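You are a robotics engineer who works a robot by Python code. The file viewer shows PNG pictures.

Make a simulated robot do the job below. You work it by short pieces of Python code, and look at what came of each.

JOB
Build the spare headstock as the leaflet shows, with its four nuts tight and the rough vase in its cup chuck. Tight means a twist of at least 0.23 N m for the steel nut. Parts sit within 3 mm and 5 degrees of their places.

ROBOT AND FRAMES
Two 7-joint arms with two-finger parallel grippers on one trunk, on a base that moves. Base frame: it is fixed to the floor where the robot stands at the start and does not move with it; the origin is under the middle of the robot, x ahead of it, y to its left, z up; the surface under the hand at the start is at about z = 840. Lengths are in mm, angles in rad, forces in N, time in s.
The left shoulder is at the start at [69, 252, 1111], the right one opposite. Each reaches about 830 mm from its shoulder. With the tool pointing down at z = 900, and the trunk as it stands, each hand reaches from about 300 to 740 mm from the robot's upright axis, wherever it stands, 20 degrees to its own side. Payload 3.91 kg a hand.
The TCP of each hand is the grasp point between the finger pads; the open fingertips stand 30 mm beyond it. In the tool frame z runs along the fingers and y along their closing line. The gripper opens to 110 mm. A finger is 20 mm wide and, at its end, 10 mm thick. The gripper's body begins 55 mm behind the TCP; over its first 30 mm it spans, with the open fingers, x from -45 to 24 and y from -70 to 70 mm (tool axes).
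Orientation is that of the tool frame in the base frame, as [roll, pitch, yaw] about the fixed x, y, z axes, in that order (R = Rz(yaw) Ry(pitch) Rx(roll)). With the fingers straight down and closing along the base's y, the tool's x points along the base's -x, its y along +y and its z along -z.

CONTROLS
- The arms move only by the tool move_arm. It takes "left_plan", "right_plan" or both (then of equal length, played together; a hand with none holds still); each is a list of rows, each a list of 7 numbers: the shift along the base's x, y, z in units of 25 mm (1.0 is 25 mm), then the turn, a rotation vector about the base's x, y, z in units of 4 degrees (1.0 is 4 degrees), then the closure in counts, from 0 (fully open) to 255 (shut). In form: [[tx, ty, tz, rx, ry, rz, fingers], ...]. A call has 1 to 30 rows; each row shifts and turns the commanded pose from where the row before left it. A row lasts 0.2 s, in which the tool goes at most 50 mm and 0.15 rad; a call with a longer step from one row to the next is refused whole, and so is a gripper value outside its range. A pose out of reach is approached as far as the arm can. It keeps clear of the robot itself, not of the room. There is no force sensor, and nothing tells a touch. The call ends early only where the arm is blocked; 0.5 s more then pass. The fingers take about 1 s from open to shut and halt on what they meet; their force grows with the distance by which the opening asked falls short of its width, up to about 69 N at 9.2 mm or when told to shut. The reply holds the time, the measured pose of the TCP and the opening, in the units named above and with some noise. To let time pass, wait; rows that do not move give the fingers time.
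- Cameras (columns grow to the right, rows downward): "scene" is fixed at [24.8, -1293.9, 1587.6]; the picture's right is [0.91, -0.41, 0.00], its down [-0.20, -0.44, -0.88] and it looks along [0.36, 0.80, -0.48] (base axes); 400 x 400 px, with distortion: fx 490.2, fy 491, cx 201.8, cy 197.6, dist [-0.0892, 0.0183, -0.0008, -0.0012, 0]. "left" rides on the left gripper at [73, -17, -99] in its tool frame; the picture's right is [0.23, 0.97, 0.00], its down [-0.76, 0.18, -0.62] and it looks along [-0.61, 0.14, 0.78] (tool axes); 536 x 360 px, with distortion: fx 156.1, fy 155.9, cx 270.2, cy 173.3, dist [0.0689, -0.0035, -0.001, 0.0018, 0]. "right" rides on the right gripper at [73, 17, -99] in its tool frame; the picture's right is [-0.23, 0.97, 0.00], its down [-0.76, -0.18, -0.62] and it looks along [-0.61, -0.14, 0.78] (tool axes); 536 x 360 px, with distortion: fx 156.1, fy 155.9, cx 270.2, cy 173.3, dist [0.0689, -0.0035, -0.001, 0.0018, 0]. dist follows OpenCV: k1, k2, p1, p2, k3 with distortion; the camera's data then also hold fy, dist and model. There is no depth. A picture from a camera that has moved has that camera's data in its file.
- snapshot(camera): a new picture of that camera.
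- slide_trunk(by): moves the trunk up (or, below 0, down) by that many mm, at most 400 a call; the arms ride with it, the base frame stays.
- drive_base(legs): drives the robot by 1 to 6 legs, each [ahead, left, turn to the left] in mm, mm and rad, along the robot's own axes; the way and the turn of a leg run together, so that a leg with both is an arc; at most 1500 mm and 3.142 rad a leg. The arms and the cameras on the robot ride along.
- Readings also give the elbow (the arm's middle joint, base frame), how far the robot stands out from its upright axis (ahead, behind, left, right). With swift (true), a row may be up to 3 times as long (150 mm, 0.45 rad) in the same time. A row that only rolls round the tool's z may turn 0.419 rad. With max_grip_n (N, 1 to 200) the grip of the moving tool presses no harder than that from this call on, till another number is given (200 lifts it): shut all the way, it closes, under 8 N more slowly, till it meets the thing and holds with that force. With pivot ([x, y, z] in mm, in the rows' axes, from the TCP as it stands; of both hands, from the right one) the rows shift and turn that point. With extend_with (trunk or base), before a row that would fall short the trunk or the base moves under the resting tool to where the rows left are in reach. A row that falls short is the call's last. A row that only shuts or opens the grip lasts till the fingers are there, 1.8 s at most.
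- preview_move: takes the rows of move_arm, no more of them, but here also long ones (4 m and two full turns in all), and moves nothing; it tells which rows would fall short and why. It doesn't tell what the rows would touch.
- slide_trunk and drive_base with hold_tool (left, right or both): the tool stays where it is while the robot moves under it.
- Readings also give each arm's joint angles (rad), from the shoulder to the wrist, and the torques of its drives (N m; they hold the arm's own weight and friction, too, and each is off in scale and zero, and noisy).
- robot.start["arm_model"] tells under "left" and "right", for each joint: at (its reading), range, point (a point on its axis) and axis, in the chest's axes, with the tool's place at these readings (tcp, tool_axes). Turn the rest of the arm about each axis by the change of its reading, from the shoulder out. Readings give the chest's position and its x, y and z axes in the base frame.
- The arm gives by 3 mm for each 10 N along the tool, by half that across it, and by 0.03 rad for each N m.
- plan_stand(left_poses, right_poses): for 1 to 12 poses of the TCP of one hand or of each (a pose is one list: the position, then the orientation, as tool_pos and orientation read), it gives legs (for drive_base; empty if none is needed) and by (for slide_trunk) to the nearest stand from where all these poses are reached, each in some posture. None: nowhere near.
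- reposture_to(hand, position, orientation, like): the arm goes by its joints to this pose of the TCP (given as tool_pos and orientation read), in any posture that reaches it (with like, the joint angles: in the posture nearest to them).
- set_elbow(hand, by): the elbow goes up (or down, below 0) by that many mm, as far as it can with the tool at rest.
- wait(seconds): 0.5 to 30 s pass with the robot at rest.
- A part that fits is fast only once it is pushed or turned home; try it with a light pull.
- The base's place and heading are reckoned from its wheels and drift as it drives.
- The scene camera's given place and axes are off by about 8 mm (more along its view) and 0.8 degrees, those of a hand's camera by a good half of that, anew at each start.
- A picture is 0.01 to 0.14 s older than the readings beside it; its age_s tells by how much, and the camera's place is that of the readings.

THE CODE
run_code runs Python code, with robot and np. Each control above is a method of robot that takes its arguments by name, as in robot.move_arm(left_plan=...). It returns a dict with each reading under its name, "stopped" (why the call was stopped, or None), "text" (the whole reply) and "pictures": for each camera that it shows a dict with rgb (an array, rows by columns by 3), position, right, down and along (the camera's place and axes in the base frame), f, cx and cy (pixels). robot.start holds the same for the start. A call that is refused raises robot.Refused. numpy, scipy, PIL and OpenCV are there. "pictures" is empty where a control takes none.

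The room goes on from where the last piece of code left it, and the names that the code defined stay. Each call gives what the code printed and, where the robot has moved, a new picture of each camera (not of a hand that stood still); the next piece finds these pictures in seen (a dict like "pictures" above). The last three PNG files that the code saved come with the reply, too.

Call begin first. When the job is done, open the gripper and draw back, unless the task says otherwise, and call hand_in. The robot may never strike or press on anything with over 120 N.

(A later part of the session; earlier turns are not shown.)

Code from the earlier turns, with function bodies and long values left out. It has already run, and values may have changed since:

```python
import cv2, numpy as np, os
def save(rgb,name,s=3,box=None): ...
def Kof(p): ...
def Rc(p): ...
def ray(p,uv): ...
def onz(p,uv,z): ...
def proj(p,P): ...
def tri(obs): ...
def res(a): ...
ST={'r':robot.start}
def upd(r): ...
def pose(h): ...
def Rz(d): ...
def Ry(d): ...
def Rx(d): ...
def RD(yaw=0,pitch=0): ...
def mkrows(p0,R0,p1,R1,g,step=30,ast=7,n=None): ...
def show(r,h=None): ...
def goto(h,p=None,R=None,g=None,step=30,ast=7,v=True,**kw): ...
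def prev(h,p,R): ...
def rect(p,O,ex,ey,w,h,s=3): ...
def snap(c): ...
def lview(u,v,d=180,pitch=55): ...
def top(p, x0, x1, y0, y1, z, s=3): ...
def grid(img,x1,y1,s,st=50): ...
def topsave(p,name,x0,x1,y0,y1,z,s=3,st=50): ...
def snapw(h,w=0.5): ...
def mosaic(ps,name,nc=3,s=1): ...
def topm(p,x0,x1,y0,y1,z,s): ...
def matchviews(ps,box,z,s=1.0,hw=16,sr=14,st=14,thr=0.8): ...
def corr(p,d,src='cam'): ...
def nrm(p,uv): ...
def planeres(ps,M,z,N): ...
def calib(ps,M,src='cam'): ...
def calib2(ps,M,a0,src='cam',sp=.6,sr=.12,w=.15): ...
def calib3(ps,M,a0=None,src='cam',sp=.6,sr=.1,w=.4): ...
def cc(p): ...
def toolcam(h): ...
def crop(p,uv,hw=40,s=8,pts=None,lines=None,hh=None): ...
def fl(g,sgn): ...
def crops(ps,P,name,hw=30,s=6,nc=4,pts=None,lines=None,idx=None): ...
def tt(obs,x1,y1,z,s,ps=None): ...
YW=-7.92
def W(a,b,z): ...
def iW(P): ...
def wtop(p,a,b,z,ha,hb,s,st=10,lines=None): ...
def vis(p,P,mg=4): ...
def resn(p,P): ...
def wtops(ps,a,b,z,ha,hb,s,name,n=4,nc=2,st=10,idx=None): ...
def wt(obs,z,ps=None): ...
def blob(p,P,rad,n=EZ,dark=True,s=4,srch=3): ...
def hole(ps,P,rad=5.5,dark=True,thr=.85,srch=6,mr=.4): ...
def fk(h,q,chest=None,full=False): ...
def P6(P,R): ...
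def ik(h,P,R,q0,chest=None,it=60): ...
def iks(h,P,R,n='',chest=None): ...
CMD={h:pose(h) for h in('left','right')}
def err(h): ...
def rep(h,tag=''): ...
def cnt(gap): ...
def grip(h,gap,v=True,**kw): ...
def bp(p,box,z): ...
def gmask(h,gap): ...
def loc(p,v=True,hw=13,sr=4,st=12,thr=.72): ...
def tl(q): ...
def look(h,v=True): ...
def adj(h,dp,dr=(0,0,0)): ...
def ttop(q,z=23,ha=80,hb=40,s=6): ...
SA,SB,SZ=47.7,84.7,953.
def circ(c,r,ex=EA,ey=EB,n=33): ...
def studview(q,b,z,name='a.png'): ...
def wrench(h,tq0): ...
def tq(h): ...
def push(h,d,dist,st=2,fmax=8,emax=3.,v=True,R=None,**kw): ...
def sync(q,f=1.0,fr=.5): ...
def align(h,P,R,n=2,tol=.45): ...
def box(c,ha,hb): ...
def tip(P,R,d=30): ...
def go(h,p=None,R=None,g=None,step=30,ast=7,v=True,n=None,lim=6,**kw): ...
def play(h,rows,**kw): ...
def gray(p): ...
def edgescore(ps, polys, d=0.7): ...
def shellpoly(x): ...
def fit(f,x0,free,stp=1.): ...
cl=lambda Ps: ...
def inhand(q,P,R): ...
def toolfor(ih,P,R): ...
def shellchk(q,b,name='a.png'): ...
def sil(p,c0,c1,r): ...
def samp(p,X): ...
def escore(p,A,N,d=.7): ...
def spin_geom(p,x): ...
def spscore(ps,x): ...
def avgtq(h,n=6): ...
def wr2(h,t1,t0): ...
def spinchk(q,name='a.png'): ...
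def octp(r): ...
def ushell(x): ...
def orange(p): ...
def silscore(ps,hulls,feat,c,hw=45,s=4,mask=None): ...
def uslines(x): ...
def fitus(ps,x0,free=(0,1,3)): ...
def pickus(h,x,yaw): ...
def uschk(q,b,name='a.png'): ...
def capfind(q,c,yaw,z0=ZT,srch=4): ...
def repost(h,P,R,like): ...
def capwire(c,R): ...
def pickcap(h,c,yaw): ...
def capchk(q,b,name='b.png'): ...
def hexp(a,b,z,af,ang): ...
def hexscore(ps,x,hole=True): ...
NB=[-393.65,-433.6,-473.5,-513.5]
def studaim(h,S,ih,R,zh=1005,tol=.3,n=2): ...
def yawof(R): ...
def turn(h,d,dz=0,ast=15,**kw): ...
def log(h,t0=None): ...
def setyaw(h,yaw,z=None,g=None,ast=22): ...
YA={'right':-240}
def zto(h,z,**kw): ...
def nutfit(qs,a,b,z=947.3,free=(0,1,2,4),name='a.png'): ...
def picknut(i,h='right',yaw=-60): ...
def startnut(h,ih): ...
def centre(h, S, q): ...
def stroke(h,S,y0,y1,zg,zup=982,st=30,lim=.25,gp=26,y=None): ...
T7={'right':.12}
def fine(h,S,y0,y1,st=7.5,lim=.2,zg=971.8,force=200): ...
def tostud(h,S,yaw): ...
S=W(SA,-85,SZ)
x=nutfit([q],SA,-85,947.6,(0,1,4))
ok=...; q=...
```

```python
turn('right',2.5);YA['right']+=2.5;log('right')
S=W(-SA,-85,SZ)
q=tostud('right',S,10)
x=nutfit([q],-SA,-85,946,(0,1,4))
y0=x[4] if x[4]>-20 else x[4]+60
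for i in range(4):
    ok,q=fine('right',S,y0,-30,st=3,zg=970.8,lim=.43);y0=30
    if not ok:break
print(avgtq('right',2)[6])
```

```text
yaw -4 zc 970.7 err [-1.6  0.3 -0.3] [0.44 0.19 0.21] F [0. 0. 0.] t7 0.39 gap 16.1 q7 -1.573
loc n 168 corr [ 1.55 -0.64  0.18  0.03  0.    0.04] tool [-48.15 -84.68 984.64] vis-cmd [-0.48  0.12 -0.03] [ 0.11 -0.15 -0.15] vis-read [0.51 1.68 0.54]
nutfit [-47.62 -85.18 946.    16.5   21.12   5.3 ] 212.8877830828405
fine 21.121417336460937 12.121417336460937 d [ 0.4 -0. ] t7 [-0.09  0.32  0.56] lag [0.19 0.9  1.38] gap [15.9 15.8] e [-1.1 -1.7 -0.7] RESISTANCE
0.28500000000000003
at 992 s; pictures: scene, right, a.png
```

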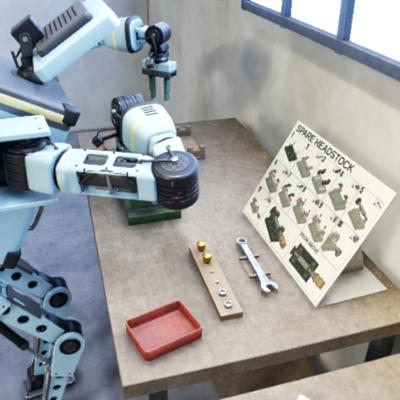

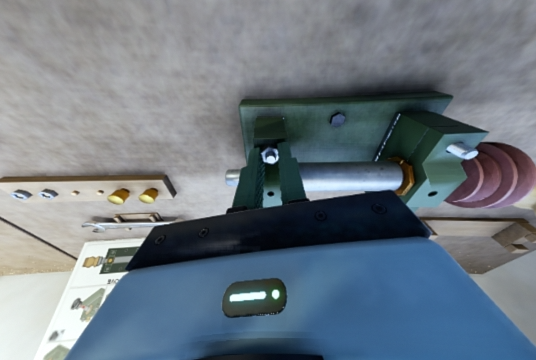

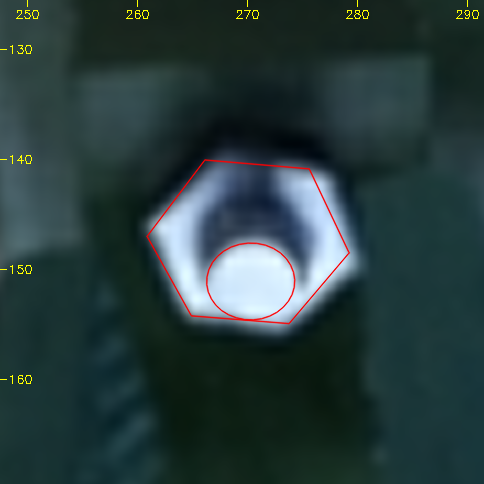

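```python
def hardstop(h,ymin=-30,st=2,lim=.62):
    while YA[h]-st>=ymin:
        turn(h,-st,-st/240,lim=12);YA[h]-=st;log(h)
        if tq(h)[6]-T7[h]>lim or not 14.5<ST['r'][h+'_finger_gap']<17.2: return True
    return False
print(hardstop('right'))
q=look('right');save(crop(q,(270,154),20,12,lines=[circ(S,4),hexp(-SA,-85,946,16.5,YA['right'])]),'a.png',1)
```

```text
yaw 10 zc 970.8 err [-1.1 -1.7 -0.7] [-0.   -0.11  0.49] F [0. 0. 0.] t7 0.48 gap 15.8 q7 -1.496
yaw 8 zc 970.7 err [-1.  -1.8 -0.6] [ 0.06 -0.1   0.31] F [0. 0. 0.] t7 0.41 gap 15.8 q7 -1.456
yaw 6 zc 970.7 err [-1.1 -1.7 -0.6] [0.05 0.02 1.1 ] F [0. 0. 0.] t7 0.54 gap 15.8 q7 -1.435
yaw 4 zc 970.7 err [-1.1 -1.7 -0.6] [-0.02  0.07  1.03] F [0. 0. 0.] t7 0.59 gap 15.8 q7 -1.4
yaw 2 zc 970.7 err [-1.1 -1.7 -0.6] [ 0.05 -0.04  1.03] F [0. 0. 0.] t7 0.57 gap 15.8 q7 -1.363
yaw 0 zc 970.7 err [-1.  -1.7 -0.6] [-0.02  0.07  1.02] F [0. 0. 0.] t7 0.59 gap 15.8 q7 -1.33
yaw -2 zc 970.7 err [-1.  -1.7 -0.6] [0.11 0.01 1.07] F [0. 0. 0.] t7 0.59 gap 15.8 q7 -1.297
yaw -4 zc 970.7 err [-1.  -1.7 -0.6] [-0.02  0.07  1.13] F [0. 0. 0.] t7 0.58 gap 15.8 q7 -1.262
yaw -6 zc 970.7 err [-1.  -1.7 -0.6] [ 0.16 -0.01  0.83] F [0. 0. 0.] t7 0.59 gap 15.8 q7 -1.222
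yaw -8 zc 970.7 err [-1.  -1.7 -0.6] [ 0.1  -0.06  0.83] F [0. 0. 0.] t7 0.56 gap 15.8 q7 -1.192
yaw -10 zc 970.7 err [-1.  -1.7 -0.6] [0.24 0.09 1.05] F [0. 0. 0.] t7 0.64 gap 15.8 q7 -1.161
yaw -12 zc 970.7 err [-0.9 -1.7 -0.6] [0.21 0.2  1.1 ] F [0. 0. 0.] t7 0.61 gap 15.8 q7 -1.124
yaw -14 zc 970.7 err [-0.9 -1.7 -0.6] [0.21 0.19 0.87] F [0. 0. 0.] t7 0.64 gap 15.8 q7 -1.086
yaw -16 zc 970.6 err [-0.9 -1.7 -0.5] [0.17 0.2  0.86] F [0. 0. 0.] t7 0.59 gap 15.8 q7 -1.054
yaw -18 zc 970.6 err [-0.9 -1.7 -0.5] [0.3  0.22 1.2 ] F [0. 0. 0.] t7 0.65 gap 15.8 q7 -1.025
yaw -20 zc 970.6 err [-0.9 -1.7 -0.5] [0.14 0.26 1.03] F [0. 0. 0.] t7 0.7 gap 15.8 q7 -0.986
yaw -22 zc 970.6 err [-1.  -1.7 -0.5] [0.11 0.15 1.13] F [0. 0. 0.] t7 0.65 gap 15.8 q7 -0.953
yaw -24 zc 970.6 err [-0.9 -1.7 -0.5] [0.05 0.3  0.84] F [0. 0. 0.] t7 0.63 gap 15.8 q7 -0.915
yaw -26 zc 970.6 err [-0.9 -1.7 -0.5] [0.35 0.23 1.01] F [0. 0. 0.] t7 0.68 gap 15.8 q7 -0.885
yaw -28 zc 970.6 err [-0.9 -1.7 -0.5] [0.26 0.14 1.  ] F [0. 0. 0.] t7 0.66 gap 15.8 q7 -0.848
yaw -30 zc 970.6 err [-0.9 -1.7 -0.5] [0.21 0.16 1.11] F [0. 0. 0.] t7 0.64 gap 15.8 q7 -0.812
False
loc n 115 corr [ 1.65  0.99  0.15 -0.06 -0.04  0.04] tool [-47.48 -84.73 970.61] vis-cmd [ 0.33 -0.05  0.03] [0.19 0.04 0.61] vis-read [1.18 1.63 0.51]
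at 1010 s; pictures: scene, right, a.png
```

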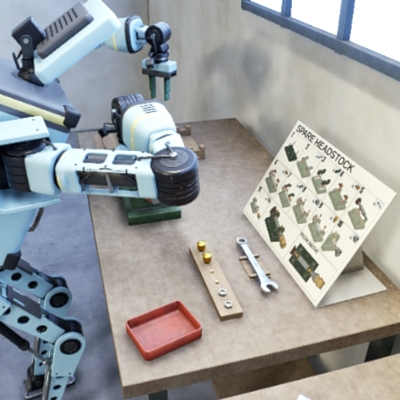

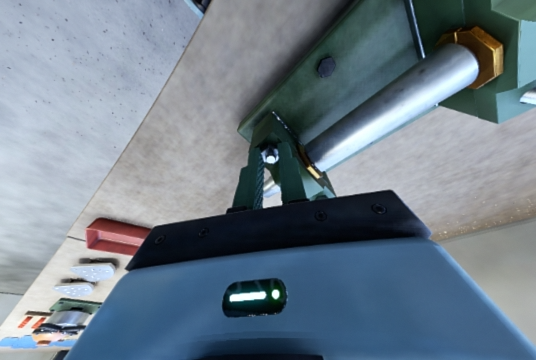

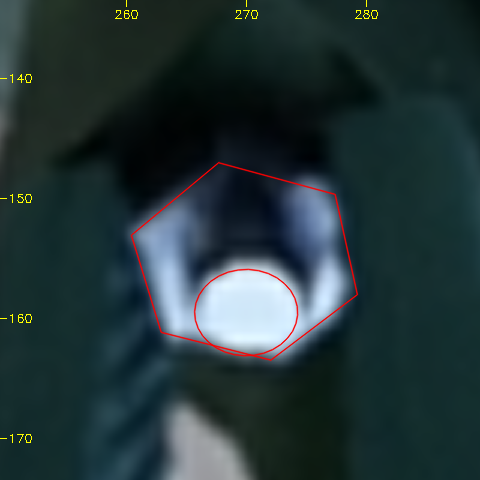

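```python
turn('right',2);YA['right']+=2
ok,q=fine('right',S,33,-30,st=3,zg=970.6,lim=.72)
q=look('right');save(crop(q,(270,154),20,12,lines=[circ(S,4),hexp(-SA,-85,945.7,16.5,YA['right'])]),'a.png',1)
```

```text
fine 33 -9 d [0.6 0. ] t7 [0.72 0.62 0.73 0.72 0.75 0.76 0.8  0.78 0.79 0.77 0.77 0.79 0.82 0.86] lag [1.39 1.13 1.38 1.51 1.42 1.56 1.29 1.54 1.55 1.51 1.71 1.5  1.23 1.88] gap [15.6 15.6] e [-0.5 -2.  -0.4] RESISTANCE
loc n 140 corr [ 1.89  0.67  0.8  -0.    0.03  0.04] tool [-47.01 -84.61 970.38] vis-cmd [ 0.29  0.06 -0.05] [-0.04 -0.16  0.89] vis-read [0.8  2.03 0.38]
at 1029 s; pictures: scene, right, a.png
```

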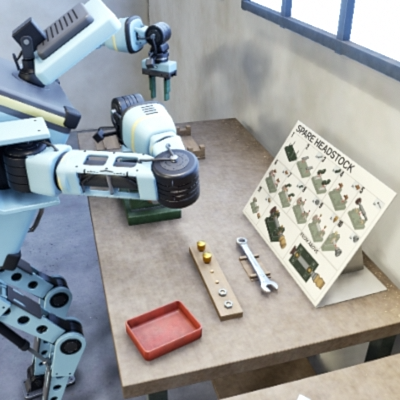

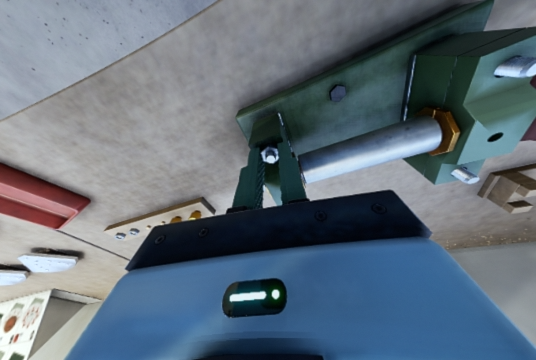

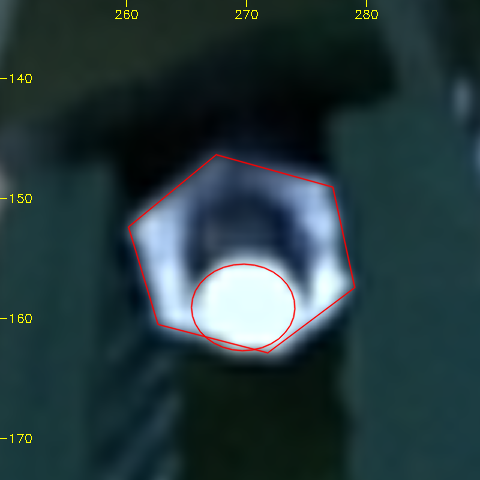

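```python
turn('right',2.5);YA['right']+=2.5
S=W(SA,-85,SZ)
q=tostud('right',S,0)
x=nutfit([q],SA,-85,946,(0,1,4))
ok,q=fine('right',S,x[4],-30,st=2,zg=970.6,lim=.6)
q=look('right');save(crop(q,(270,154),20,12,lines=[circ(S,4),hexp(SA,-85,945.9,16.5,YA['right'])]),'b.png',1)
```

```text
loc n 147 corr [ 0.64  0.77  0.98 -0.01  0.02  0.03] tool [ 47.79 -84.51 984.49] vis-cmd [0.06 0.13 0.17] [-0.04  0.13 -0.12] vis-read [0.39 1.51 1.39]
nutfit [ 48.15 -85.13 946.    16.5    0.07   5.3 ] 188.41116387874897
fine 0.06976695264296495 -1.930233047357035 d [-0.2 -0.4] t7 [0.86] lag [1.37] gap [16. 16.] e [-0.7 -0.2  1.3] RESISTANCE
loc n 138 corr [ 0.43  0.28  0.24 -0.03  0.01 -0.03] tool [ 47.57 -84.59 970.72] vis-cmd [-0.06  0.27  0.13] [ 0.03 -0.    1.36] vis-read [ 0.6   0.48 -1.18]
at 1046 s; pictures: scene, right, a.png, b.png
```

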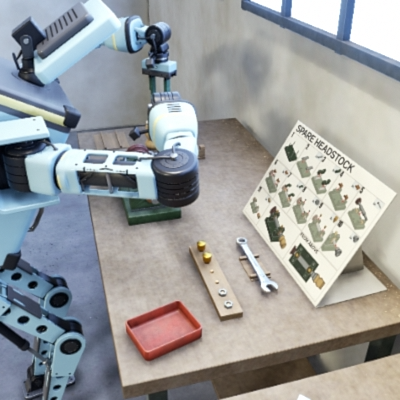

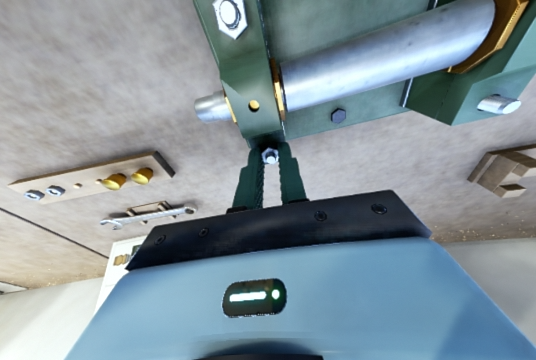

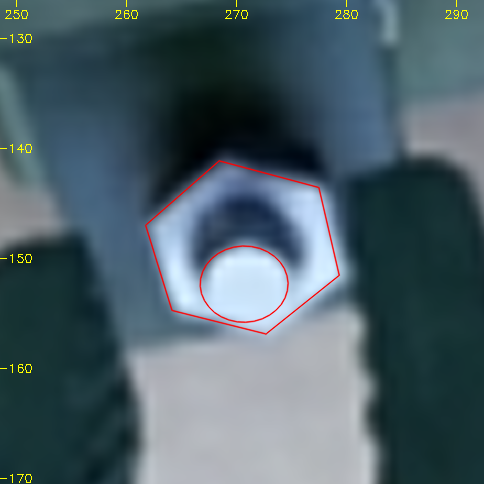

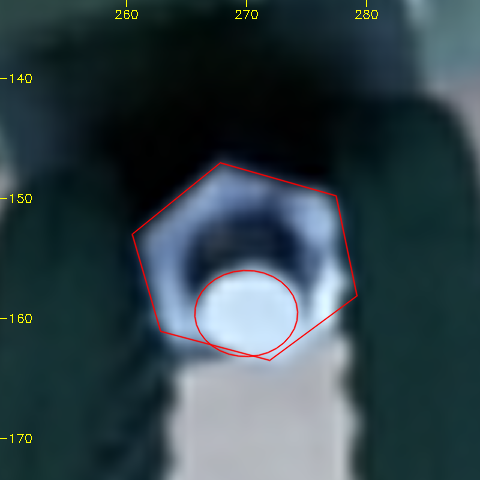

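```python
turn('right',1.5);grip('right',21.5,v=False);zto('right',1020);go('right',W(80,-300,1020),RD(YW-60),v=False,lim=9)
sync(look('right'),1,.7)
ihn=picknut(2)
go('right',W(80,NB[2],1020),v=False,lim=9);go('right',W(70,-100,1030),RD(YW),lim=9);go('right',W(SA,SB-20,1025),RD(YW+60),lim=9);YA['right']=60
S=W(SA,85,SZ)
q=studaim('right',S,ihn,RD(YW+60),1011)
```

```text
loc n 239 corr [ 0.41  0.1   0.12  0.05  0.03 -0.02] tool [  80.67 -300.09 1019.66] vis-cmd [ 0.67 -0.09 -0.34] [-0.1   0.23  0.21] vis-read [-0.3   1.86 -0.54]
loc n 21 corr [ 0.13  0.3   0.26  0.01 -0.01 -0.05] tool [  78.45 -472.56  902.42] vis-cmd [-1.75  0.94 -0.58] [-0.   -0.14 -0.28] vis-read [0.15 1.   0.42]
loc n 19 corr [ 0.04 -0.04  0.67 -0.   -0.   -0.05] tool [  80.47 -472.93  903.19] vis-cmd [0.27 0.57 0.19] [-0.13 -0.14 -0.23] vis-read [0.51 1.71 0.39]
nut [  79.88 -473.21  865.1    16.5     1.76    5.3 ] 325.63250021402143
in hand [-0.14  0.72 24.58] 312.4309885586734
 r [  80.3 -475.8  963.9] err [ 0.7 -2.   0.8] [ 0.   -0.24  0.22] gap 15.8 q [ 1.87  1.55 -1.25  1.78 -1.55  1.69 -1.73] tq [8.99, 2.54, 7.6, 0.07, -0.07, -0.09, 0.08] 
 r [  69.9 -102.1 1031.3] err [-0.1 -2.1  1.3] [0.15 0.23 0.21] gap 15.8 q [ 2.2   0.73 -1.38  1.97 -1.37  1.79 -1.73] tq [15.8, -0.26, 6.68, -0.66, -0.16, -0.19, 0.04] 
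 r [  48.3   61.9 1024.5] err [ 0.6 -2.8 -0.5] [-0.05  0.26  0.21] gap 15.8 q [ 2.22  0.25 -1.44  1.71 -1.4   1.72 -2.58] tq [17.85, 0.45, 7.45, -0.66, -0.13, -0.14, 0.15] 
stud [ 47.53  84.88 953.  ] 0.96 nut [ 48.24  84.53 987.21] d [-0.71  0.35  0.  ] tilt [-0.02  0.24  0.1 ]
stud [ 47.59  84.76 953.  ] 0.96 nut [ 48.29  84.43 987.21] d [-0.7   0.33  0.  ] tilt [-0.01  0.26  0.14]
stud [ 47.72  84.84 953.  ] 0.97 nut [ 47.47  84.81 987.46] d [0.25 0.02 0.  ] tilt [-0.02  0.31  0.12]
at 1076 s; pictures: scene, right, a.png, b.png
```

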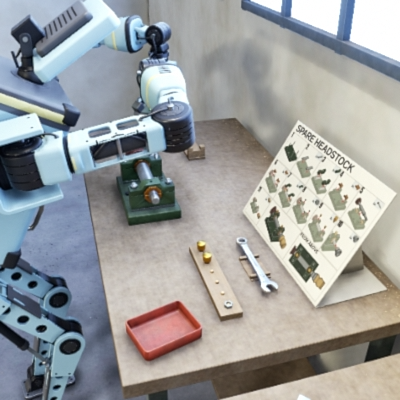

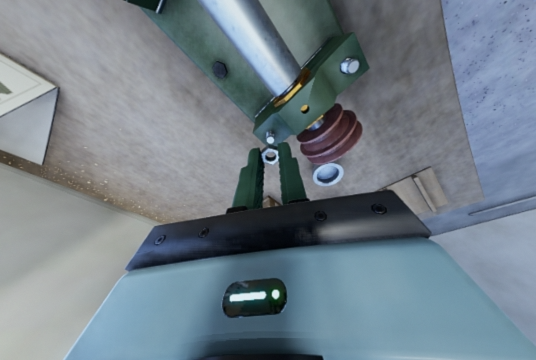

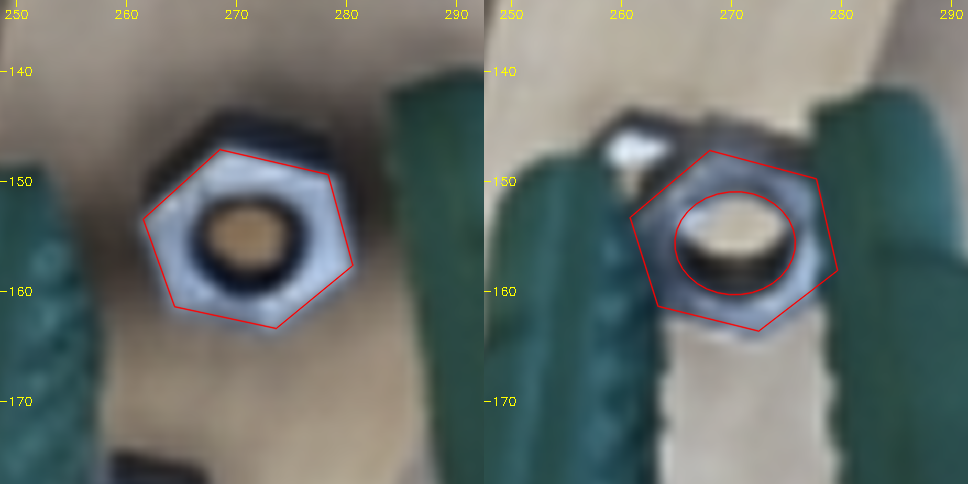

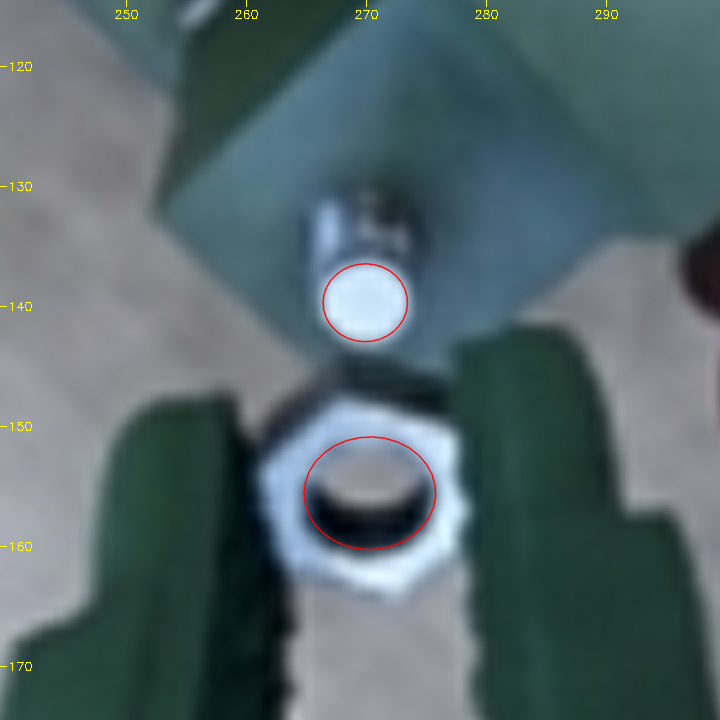

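```python
def rundown(h,S,ih):
    startnut(h,ih)
    for i in range(3):
        ok,q=stroke(h,S,0,-180,975,lim=.18)
        assert ok
    ok,q=fine(h,S,0,-30,st=15,lim=.12);tot=810
    for i in range(15):
        if not ok:break
        ok,q=fine(h,S,30,-30,st=15 if tot<1150 else 10,zg=971.5 if tot<1100 else 971,lim=.13);tot+=30-YA[h]
    print('total',tot,'yaw',YA[h])
    save(crop(q,(270,150),20,12,lines=[circ(S,4),hexp(*iW(S)[:2],946,16.5,30)]),'a.png',1)
rundown('right',S,ihn)
```

```text
[ 46.5  85.6 976.7] err [ 0.9 -1.5 -1.1] [-0.   0.3  0.1] F [0. 0. 0.] M [0. 0. 0.]
  [ 46.5  85.6 975.4] err [ 0.9 -1.5  0.2] [-0.   0.3  0.1] F [-0.6  0.1  3.7] M [-0.02 -0.21 -0.04]
  [ 46.5  85.6 974.1] err [ 0.9 -1.5  1.5] [-0.   0.3  0.1] F [-0.2 -1.3  5.5] M [-0.13 -0.09 -0.04]
  contact
loc n 71 corr [-0.44 -0.83  0.14 -0.06  0.02 -0.  ] tool [ 47.23  84.73 976.57] vis-cmd [ 0.73 -0.84  2.47] [-0.12  0.28  0.08] vis-read [-0.13  0.63  0.97]
nut bottom 943.4895936833856
yaw 30 zc 974.1 err [ 0.6 -1.3  1.3] [-0.04  0.37  0.36] F [-1.4 -1.1 -0.8] t7 0.15 gap 15.8 q7 -2.04
yaw -0 zc 974.1 err [ 0.5 -1.2  1.2] [0.09 0.11 0.44] F [-0.2  2.  -0.9] t7 0.11 gap 15.8 q7 -1.518
yaw -30 zc 974.1 err [ 0.5 -0.2  0.2] [0.19 0.15 0.13] F [ 0.8  2.6 -1.2] t7 0.15 gap 15.8 q7 -0.991
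yaw -60 zc 974.1 err [ 0.6 -0.1  0.1] [0.32 0.02 0.16] F [ 0.4  0.6 -0.2] t7 0.15 gap 15.8 q7 -0.469
yaw -90 zc 974.1 err [ 0.8  0.1 -0.1] [ 0.17 -0.03  0.37] F [ 0.6  2.8 -1. ] t7 0.17 gap 15.8 q7 0.049
yaw -120 zc 974.1 err [ 0.8 -1.6  1.8] [ 0.23 -0.17  0.23] F [ 0.4  3.5 -2.9] t7 0.14 gap 15.8 q7 0.574
yaw -150 zc 974.1 err [ 1.1 -1.7  1.7] [ 0.03 -0.12  0.27] F [ 1.9  5.3 -2.6] t7 0.15 gap 15.8 q7 1.093
yaw -180 zc 974.1 err [ 1.  -1.8  1.5] [-0.09 -0.29  0.07] F [ 1.6  0.3 -1.6] t7 0.13 gap 15.8 q7 1.618
stroke 0 -180 d [-0.1  0.4] t7 [0.13 0.05 0.03 0.08 0.17 0.15] gap [16.1 16.1] e [ 1.5 -0.8 -1. ] 
stroke 0 -180 d [0.5 0.2] t7 [0.16 0.07 0.15 0.12 0.17 0.15] gap [16.1 16.1] e [ 0.1 -2.5 -0.9] 
stroke 0 -180 d [-0.9 -0. ] t7 [0.05 0.12 0.12 0.15 0.16 0.12] gap [16. 16.] e [ 2.4 -2.  -0.9] 
fine 0 -30 d [-0.1 -0.8] t7 [0.1  0.14] lag [-0.01  0.15] gap [15.9 15.9] e [ 1.1 -1.9 -1.2] 
fine 30 -30 d [0.7 0.5] t7 [0.14 0.11 0.17 0.12] lag [-0.07 -0.09 -0.22  0.12] gap [15.9 15.9] e [ 0.4 -1.9 -0.5] 
fine 30 -30 d [-0.   0.7] t7 [0.08 0.14 0.11 0.14] lag [-0.13 -0.32 -0.45 -0.17] gap [15.7 15.7] e [ 1.5 -2.6  0.5] 
fine 30 -30 d [ 0.7 -0.5] t7 [0.15 0.11 0.14 0.15] lag [0.39 0.37 0.36 0.34] gap [15.8 15.8] e [-0.4 -1.7 -1. ] 
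fine 30 -30 d [-1.  -0.4] t7 [0.16 0.17 0.13 0.16] lag [-0.13  0.14  0.01  0.17] gap [16. 16.] e [ 1.8 -0.9 -0.8] 
fine 30 -30 d [ 1.  -0.2] t7 [0.17 0.05 0.11 0.19] lag [0.39 0.14 0.13 0.34] gap [15.6 15.6] e [ 1.2 -2.4  0.2] 
fine 30 -30 d [-0.1  0.4] t7 [0.07 0.09 0.15 0.16] lag [ 0.22 -0.03  0.01  0.12] gap [15.7 15.7] e [ 0.8 -2.3 -1. ] 
fine 30 -30 d [0.5 0.1] t7 [0.08 0.17 0.15 0.15 0.12 0.06] lag [0.09 0.35 0.08 0.11 0.14 0.12] gap [15.8 15.8] e [ 0.1 -3.7 -1.5] 
fine 30 -30 d [-1.1  0.3] t7 [0.09 0.14 0.1  0.08 0.16 0.14] lag [-0.14  0.06 -0.21 -0.17 -0.2  -0.23] gap [15.8 15.8] e [-0.6 -1.3  0.1] 
fine 30 -30 d [-0.6 -0. ] t7 [0.15 0.15 0.13 0.13 0.12 0.16] lag [0.03 0.29 0.02 0.4  0.08 0.06] gap [15.8 15.8] e [ 0.9 -2.1 -1.3] 
fine 30 -30 d [ 1.2 -0.5] t7 [0.11 0.11 0.13 0.15 0.14 0.1 ] lag [-0.03  0.06  0.08  0.23 -0.09  0.17] gap [15.6 15.6] e [ 0.2 -3.1  0.5] 
fine 30 -30 d [0.2 0.3] t7 [0.12 0.16 0.11 0.12 0.13 0.17] lag [ 0.03 -0.17  0.25  0.05  0.03  0.29] gap [15.6 15.6] e [-0.1 -1.7 -0.3] 
fine 30 -20 d [-0.2 -0.7] t7 [0.22 0.2  0.21 0.23 0.31] lag [0.43 0.12 0.42 0.17 0.43] gap [15.7 15.7] e [ 0.2 -1.6  0.1] RESISTANCE
total 1520 yaw -20
at 1238 s; pictures: scene, right, a.png
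```

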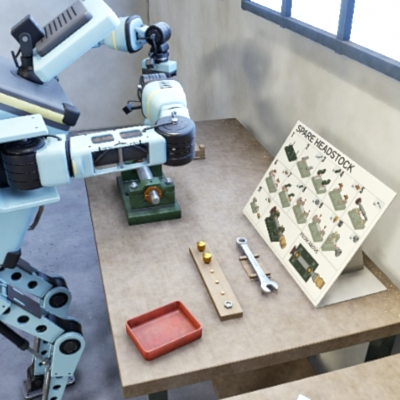

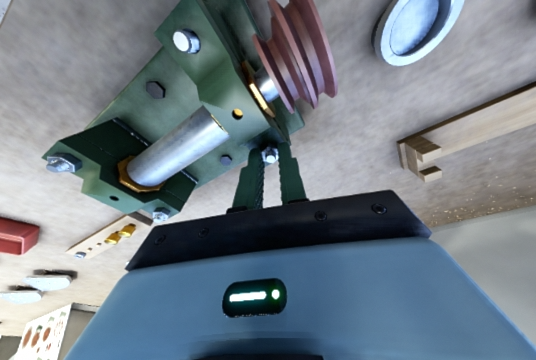

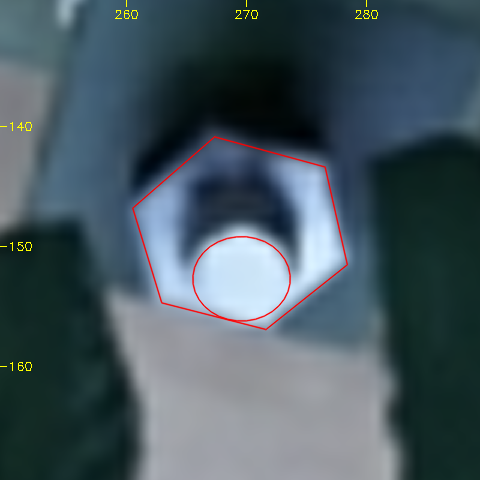

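```python
turn('right',2);grip('right',21.5);zto('right',1020)
import inspect
print(CMD['right'], YA)
```

```text
r [ 47.5  84.  970.9] err [ 0.2 -1.5  0.1] [0.18 0.06 0.22] gap 21.9 q [ 2.1   0.2  -1.45  1.69 -1.53  1.69 -1.2 ] tq [17.88, 0.23, 7.36, 0.09, 0.01, -0.1, 0.1] 
(array([ 452.88,   15.27, 1020.  ]), array([[-0.9 ,  0.44,  0.  ],
       [ 0.44,  0.9 ,  0.  ],
       [ 0.  ,  0.  , -1.  ]])) {'right': -20}
at 1245 s; pictures: scene, right
```

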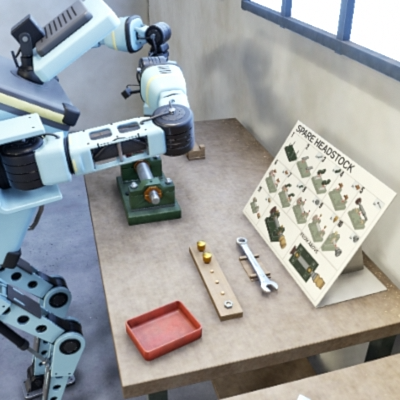

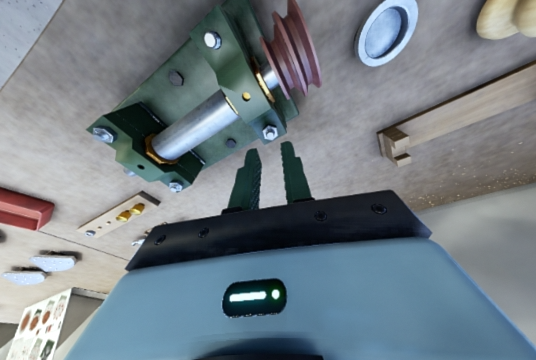

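```python
go('right',W(80,-300,1020),RD(YW-60),lim=9); sync(look('right'),1,.7); ihn=picknut(3)
```

```text
r [  80.5 -300.7 1021.6] err [ 0.5 -0.7  1.6] [ 0.05 -0.21  0.05] gap 21.9 q [ 2.17  1.25 -1.38  2.01 -1.42  1.81 -1.18] tq [12.67, -1.55, 6.83, -0.4, -0.1, 0.02, 0.14] 
loc n 248 corr [ 1.92 -0.52 -0.41  0.03 -0.04 -0.02] tool [  80.13 -298.89 1021.47] vis-cmd [0.13 1.11 1.47] [ 0.09 -0.23  0.05] vis-read [-0.2   2.04 -0.13]
loc: few 3
loc: few 6
nut [  79.52 -513.7   865.1    16.5    -0.61    5.3 ] 308.42775851293527
loc: few 4
in hand [-0.64  0.28 24.16] 314.5577060021575
 r [  80.1 -515.2  963.5] err [ 0.4 -1.4 -0.4] [0.32 0.36 0.05] gap 15.8 q [ 1.92  1.57 -1.31  1.67 -1.55  1.68 -1.86] tq [8.65, 2.81, 7.37, 0.68, -0.08, -0.02, 0.14]
at 1259 s; pictures: scene, right, a.png
```

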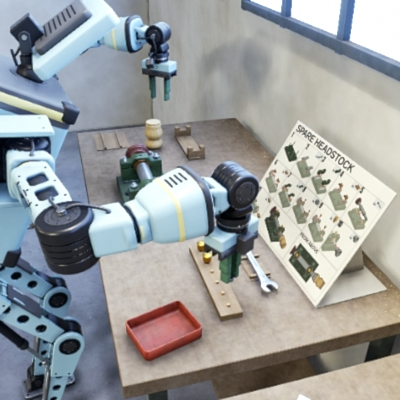

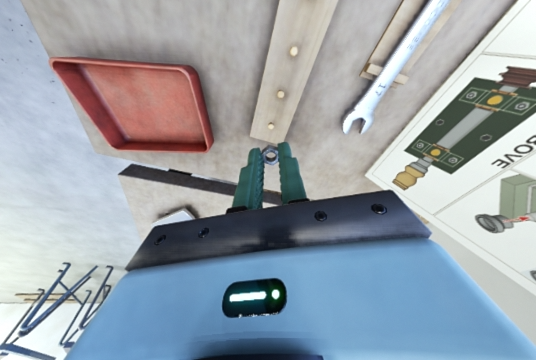

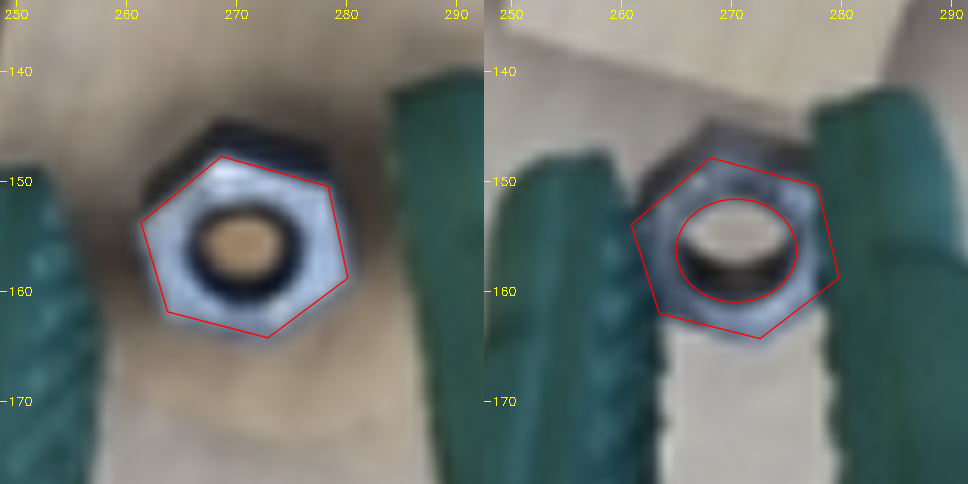

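```python
zto('right',1030);go('right',W(70,-100,1030),RD(YW),lim=9);go('right',W(20,40,1030),RD(YW+60),lim=9);YA['right']=60
sync(look('right'),1,.7)
S=W(-SA,85,SZ); q=studaim('right',S,ihn,RD(YW+60),1011);rep('right')
```

```text
r [  72.4 -102.1 1029.6] err [ 2.4 -2.1 -0.4] [-0.15  0.11  0.27] gap 15.8 q [ 2.14  0.72 -1.37  1.97 -1.41  1.79 -1.74] tq [16.74, -0.88, 7.22, -1.15, 0.01, -0.04, 0.08] 
 r [  20.5   38.8 1027.9] err [ 0.5 -1.2 -2.1] [ 0.05 -0.14  0.04] gap 15.8 q [ 2.2   0.32 -1.37  1.86 -1.39  1.76 -2.48] tq [16.62, 0.02, 7.18, -0.71, -0.09, -0.11, 0.13] 
loc n 17 corr [ 0.46 -0.2   0.03 -0.02 -0.05  0.03] tool [  19.72   40.98 1029.5 ] vis-cmd [-0.28  0.98 -0.5 ] [ 0.03 -0.16  0.05] vis-read [-0.74  2.23  1.6 ]
loc: few 7
stud [-49.85  83.89 953.  ] 0.95 nut [-48.64  83.33 986.69] d [-1.21  0.56  0.  ] tilt [ 0.11 -0.16  0.01]
stud [-48.27  84.77 953.  ] 0.95 nut [-48.13  84.57 986.82] d [-0.14  0.2   0.  ] tilt [ 0.06 -0.17  0.1 ]
 r [ -47.4   83.8 1009.8] err [ 1.9 -1.3 -1.2] [ 0.05 -0.14  0.04] gap 15.8 q [ 2.19  0.16 -1.39  1.94 -1.4   1.71 -2.24] tq [15.87, 0.16, 6.97, -1.16, -0.09, -0.05, 0.09]
at 1273 s; pictures: scene, right, b.png
```

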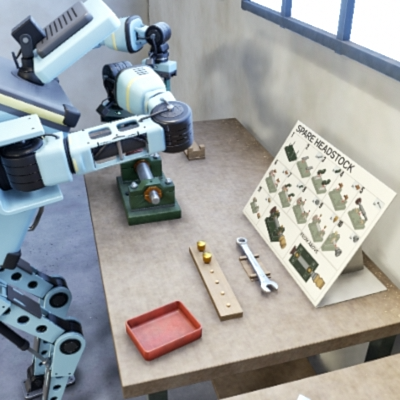

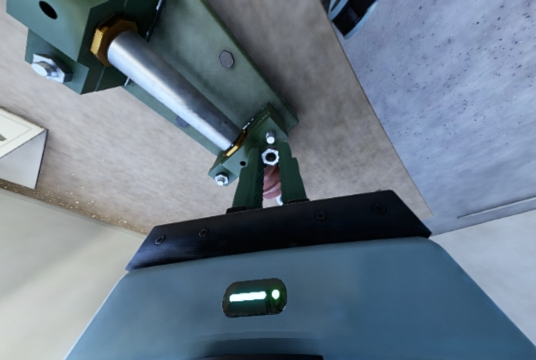

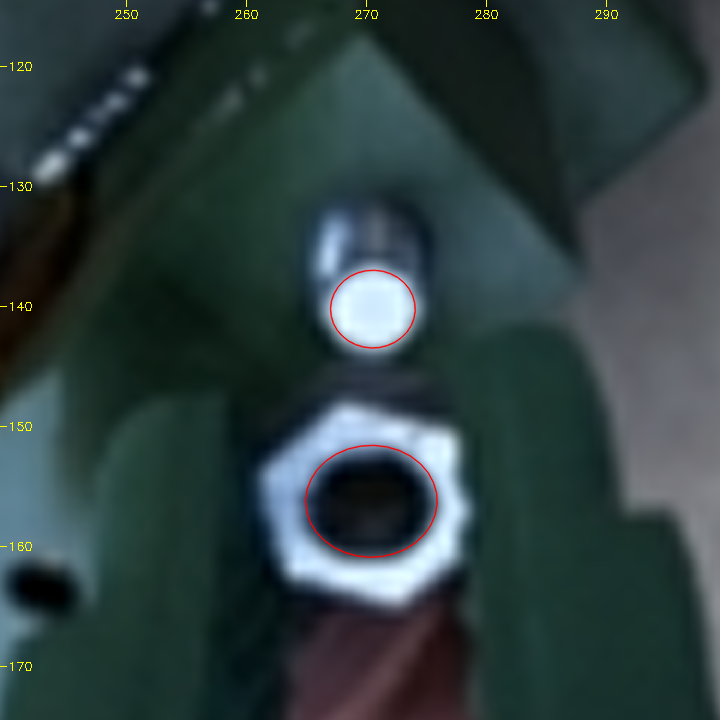

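```python
rundown('right',S,ihn)
```

```text
[-49.3  85.2 976.7] err [-0.  -1.7 -1.4] [ 0.1 -0.1  0. ] F [0. 0. 0.] M [0. 0. 0.]
  [-49.3  85.2 975.4] err [ 0.2 -2.9 -1. ] [-0.  -0.1  0. ] F [-0.6 -2.7  0.3] M [ 0.57 -0.03 -0.05]
  [-49.3  85.2 974.1] err [ 0.1 -2.9  0.3] [ 0.1 -0.1  0. ] F [1.3 1.2 5.9] M [-0.2   0.23  0.04]
  contact
loc n 17 corr [ 0.23 -0.04 -0.07  0.   -0.01  0.01] tool [-49.86  84.3  977.21] vis-cmd [-0.53 -0.89  3.11] [-0.04 -0.13  0.1 ] vis-read [-0.65  2.02  2.81]
nut bottom 944.5492170209648
yaw 30 zc 974.1 err [-0.1 -2.7  0.1] [-0.26 -0.08  0.3 ] F [-0.1  1.5  0.5] t7 0.17 gap 16.1 q7 -1.721
yaw -0 zc 974.1 err [ 0.3 -1.4  0.5] [-0.03  0.23  0.32] F [-1.4  0.5 -0.5] t7 0.16 gap 16.1 q7 -1.203
yaw -30 zc 974.1 err [ 0.3 -1.3  0.4] [0.11 0.27 0.3 ] F [-2.6  1.5 -0.6] t7 0.15 gap 16.1 q7 -0.682
yaw -60 zc 974.1 err [-0.4 -2.1  1.4] [0.12 0.24 0.05] F [ 0.2  0.1 -2.1] t7 0.11 gap 16.1 q7 -0.159
yaw -90 zc 974.1 err [-0.3 -2.   1.2] [0.34 0.21 0.31] F [-0.6 -1.2 -2.6] t7 0.12 gap 16.1 q7 0.356
yaw -120 zc 974.1 err [ 0.8 -0.9  0.5] [ 0.32 -0.01  0.12] F [-1.   1.1 -2.8] t7 0.12 gap 16.1 q7 0.878
yaw -150 zc 974.1 err [ 1.  -1.   0.4] [ 0.29 -0.1   0.15] F [-1.5  1.3 -2.3] t7 0.15 gap 16.1 q7 1.393
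yaw -180 zc 974.1 err [ 1.6 -2.1  0.2] [ 0.09 -0.34 -0.04] F [-2.2  0.7 -2.1] t7 0.13 gap 16.1 q7 1.909
stroke 0 -180 d [-0.8  0.4] t7 [0.13 0.12 0.1  0.07 0.17 0.05] gap [16.1 16.1] e [-0.  -1.6  1.4] 
stroke 0 -180 d [0.1 0.2] t7 [0.14 0.14 0.14 0.12 0.05 0.1 ] gap [15.8 15.8] e [ 0.3 -2.  -0.1] 
stroke 0 -180 d [-0.   0.3] t7 [0.13 0.13 0.19 0.01 0.09 0.12] gap [15.9 15.9] e [ 0.1 -3.   0. ] 
fine 0 -30 d [-0.5 -0.4] t7 [0.12 0.13] lag [ 0.1  -0.19] gap [15.8 15.8] e [ 1.2 -1.7  0.3] 
fine 30 -30 d [ 1.2 -0.3] t7 [0.1  0.14 0.15 0.1 ] lag [0.39 0.25 0.3  0.29] gap [15.8 15.8] e [ 0.3 -2.6  1.1] 
fine 30 -30 d [-0.3 -0.4] t7 [0.12 0.11 0.14 0.15] lag [ 0.16 -0.03  0.07  0.17] gap [15.9 15.9] e [ 0.4 -1.1  0.4] 
fine 30 -30 d [-0.4  1.1] t7 [0.17 0.1  0.11 0.14] lag [ 0.22 -0.09 -0.1   0.12] gap [15.8 15.8] e [ 1.2 -2.  -1.1] 
fine 30 -30 d [0.  0.5] t7 [0.13 0.07 0.11 0.17] lag [0.39 0.37 0.3  0.29] gap [15.7 15.7] e [ 1.3 -2.7 -0.8] 
fine 30 -30 d [ 0.8 -0.6] t7 [0.15 0.14 0.16 0.16] lag [-0.13 -0.09 -0.1   0.06] gap [15.8 15.8] e [ 1.  -2.7 -0.8] 
fine 30 -30 d [-0.6 -0.1] t7 [0.17 0.18 0.15 0.16] lag [0.1  0.37 0.36 0.23] gap [15.7 15.7] e [ 0.2 -2.8 -0.2] 
fine 30 -30 d [0.2 0.2] t7 [0.14 0.19 0.18 0.17 0.25 0.2 ] lag [0.03 0.18 0.14 0.11 0.31 0.23] gap [15.8 15.8] e [ 0.9 -2.4 -0.5] 
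fine 30 10 d [0.3 0.3] t7 [0.2  0.27] lag [0.2  0.18] gap [15.7 15.7] e [ 0.1 -2.7 -1.5] RESISTANCE
total 1250 yaw 10
at 1396 s; pictures: scene, right, a.png
```

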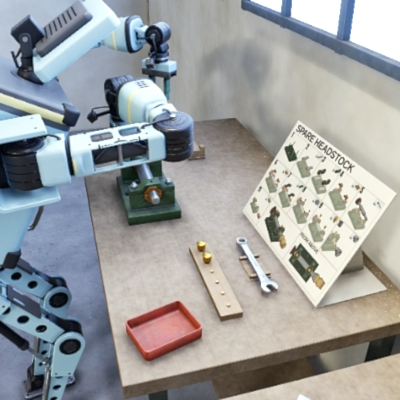

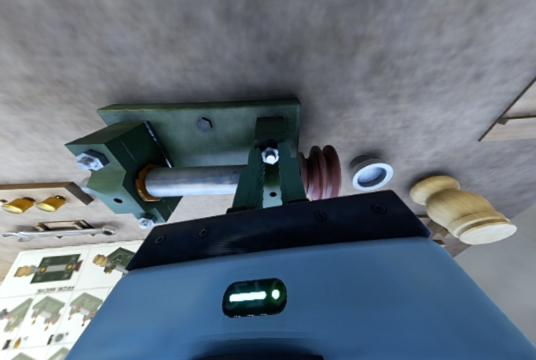

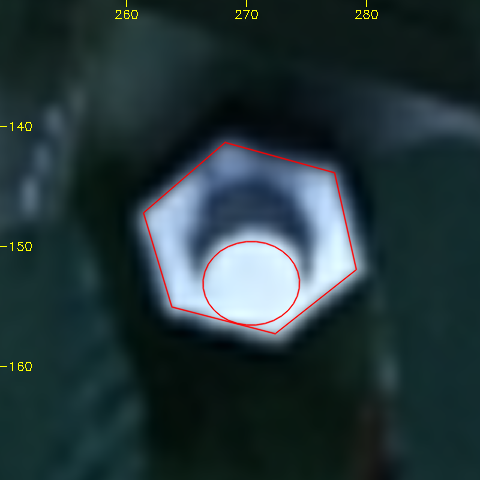

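```python
print(hardstop('right',-30,4,.45))
```

```text
yaw 6 zc 970.9 err [ 0.1 -2.7 -1.5] [0.1  0.41 0.22] F [0. 0. 0.] t7 0.25 gap 15.7 q7 -1.307
yaw 2 zc 970.9 err [ 0.1 -2.8 -1.5] [0.08 0.4  0.56] F [0. 0. 0.] t7 0.23 gap 15.7 q7 -1.241
yaw -2 zc 970.9 err [ 0.1 -2.8 -1.5] [0.16 0.34 0.6 ] F [0. 0. 0.] t7 0.21 gap 15.7 q7 -1.175
yaw -6 zc 970.9 err [ 0.1 -2.8 -1.5] [0.13 0.39 0.54] F [0. 0. 0.] t7 0.25 gap 15.7 q7 -1.101
yaw -10 zc 970.8 err [ 0.1 -2.9 -1.4] [0.15 0.32 0.3 ] F [0. 0. 0.] t7 0.27 gap 15.7 q7 -1.028
yaw -14 zc 970.8 err [ 0.1 -2.9 -1.5] [0.19 0.37 0.17] F [0. 0. 0.] t7 0.29 gap 15.7 q7 -0.956
yaw -18 zc 970.8 err [ 0.1 -2.9 -1.5] [0.28 0.39 0.68] F [0. 0. 0.] t7 0.26 gap 15.7 q7 -0.894
yaw -22 zc 970.8 err [ 0.1 -2.9 -1.5] [0.27 0.26 0.49] F [0. 0. 0.] t7 0.25 gap 15.7 q7 -0.824
yaw -26 zc 970.8 err [ 0.1 -2.9 -1.5] [0.18 0.29 0.43] F [0. 0. 0.] t7 0.23 gap 15.7 q7 -0.75
yaw -30 zc 970.8 err [ 0.1 -3.  -1.5] [0.23 0.33 0.41] F [0. 0. 0.] t7 0.23 gap 15.7 q7 -0.682
False
at 1407 s; pictures: scene, right
```

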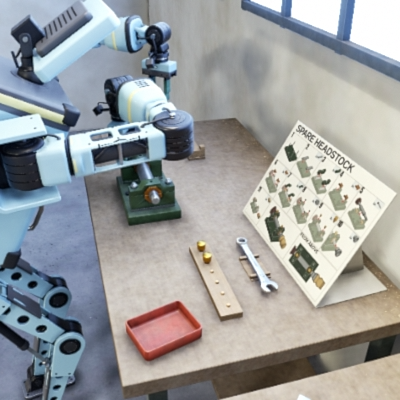

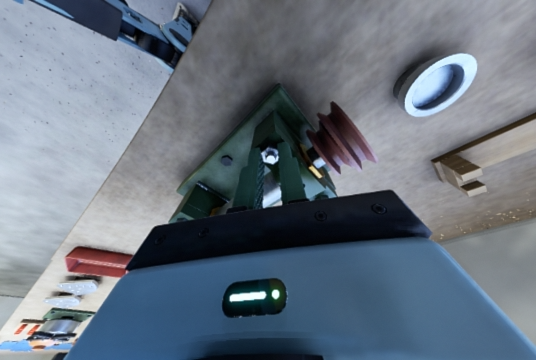

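```python
for i in range(4):
    ok,q=fine('right',S,30,-30,st=5,zg=970.6,lim=.4)
    if not ok: break
print(nutfit([q],-SA,85), YA)
```

```text
fine 30 -30 d [-0.5 -0.5] t7 [0.24 0.26 0.27 0.3  0.3  0.28 0.34 0.31 0.32 0.33 0.37 0.22] lag [0.59 0.55 0.5  0.52 0.29 0.65 0.55 0.34 0.36 0.49 0.27 0.34] gap [15.8 15.8] e [ 0.5 -2.2 -0.2] 
fine 30 -30 d [0.4 0.2] t7 [0.37 0.3  0.37 0.29 0.39 0.36 0.39 0.4  0.4  0.39 0.42 0.36] lag [0.36 0.6  0.45 0.23 0.7  0.31 0.73 0.46 0.64 0.77 0.44 0.69] gap [15.7 15.7] e [ 1.9 -2.5 -1. ] 
fine 30 -5 d [-0.4  0.2] t7 [0.4  0.43 0.41 0.46 0.43 0.49 1.03] lag [0.3  0.37 0.39 0.4  0.52 0.71 1.64] gap [16.  16.1] e [ 0.2 -2.9 -0.4] RESISTANCE
nutfit [-49.59  83.71 949.91  16.5  -23.57   5.3 ] 257.9738811858289
[-49.59  83.71 949.91  16.5  -23.57   5.3 ] {'right': -5}
at 1447 s; pictures: scene, right, a.png
```

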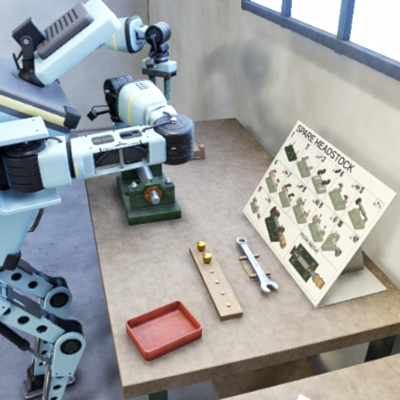

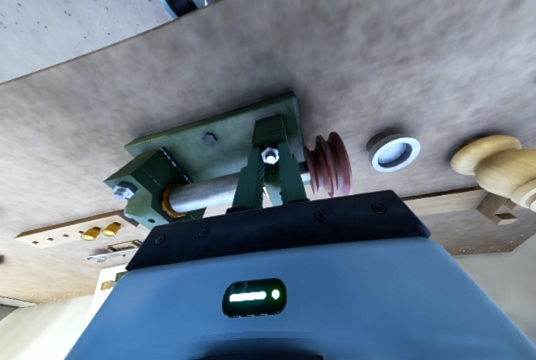

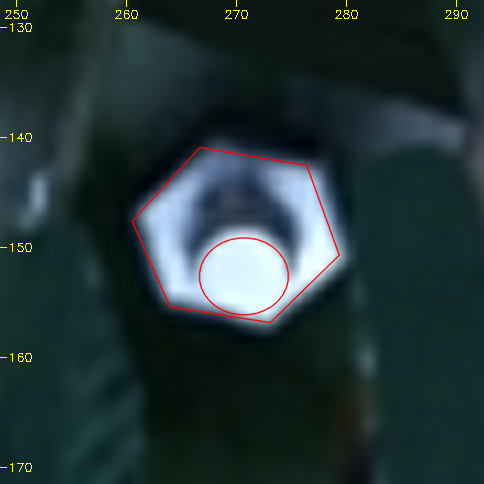

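```python
turn('right',1.5)
S=W(SA,85,SZ);q=tostud('right',S,-18);x=nutfit([q],SA,85)
```

```text
loc n 60 corr [ 0.37 -1.32 -0.23 -0.08 -0.02  0.02] tool [ 48.07  84.88 984.76] vis-cmd [ 0.85 -1.49  0.04] [-0.08  0.15  0.35] vis-read [0.26 1.12 0.46]
nutfit [ 46.97  85.06 947.51  16.5  -19.64   5.3 ] 182.59876493065576
at 1456 s; pictures: scene, right, a.png
```

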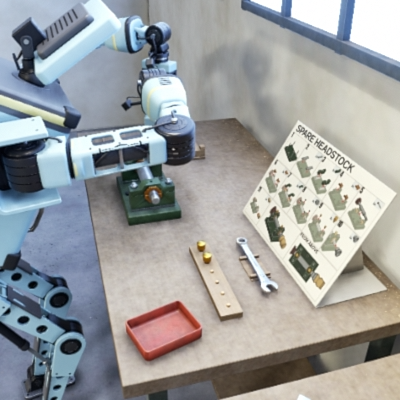

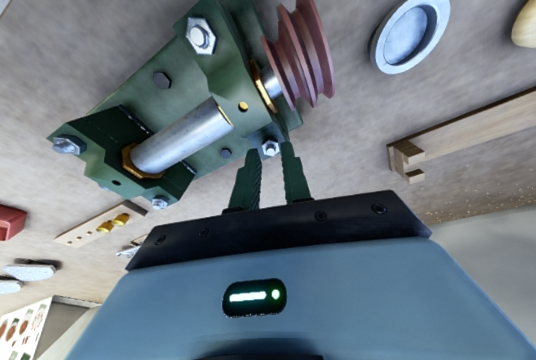

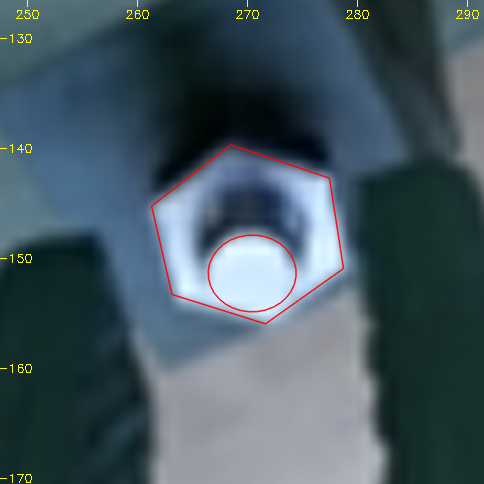

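```python
ok,q=fine('right',S,-20,-30,st=3,zg=970.6,lim=.55)
for i in range(4):
    if not ok: break
    ok,q=fine('right',S,30,-30,st=4,zg=970.6,lim=.55)
print(YA)
```

```text
fine -20 -30 d [-0.  -0.1] t7 [0.51 0.5  0.52 0.51] lag [0.77 0.84 0.35 0.55] gap [15.8 15.8] e [ 0.5 -0.6 -1.8] 
fine 30 -2 d [0.2 0.4] t7 [0.53 0.56 0.57 0.59 0.61 0.62 0.61 0.68] lag [1.08 1.07 0.94 0.87 0.92 1.02 1.12 1.28] gap [15.8 15.8] e [-0.3 -1.7 -0.4] RESISTANCE
{'right': -2}
at 1472 s; pictures: scene, right
```

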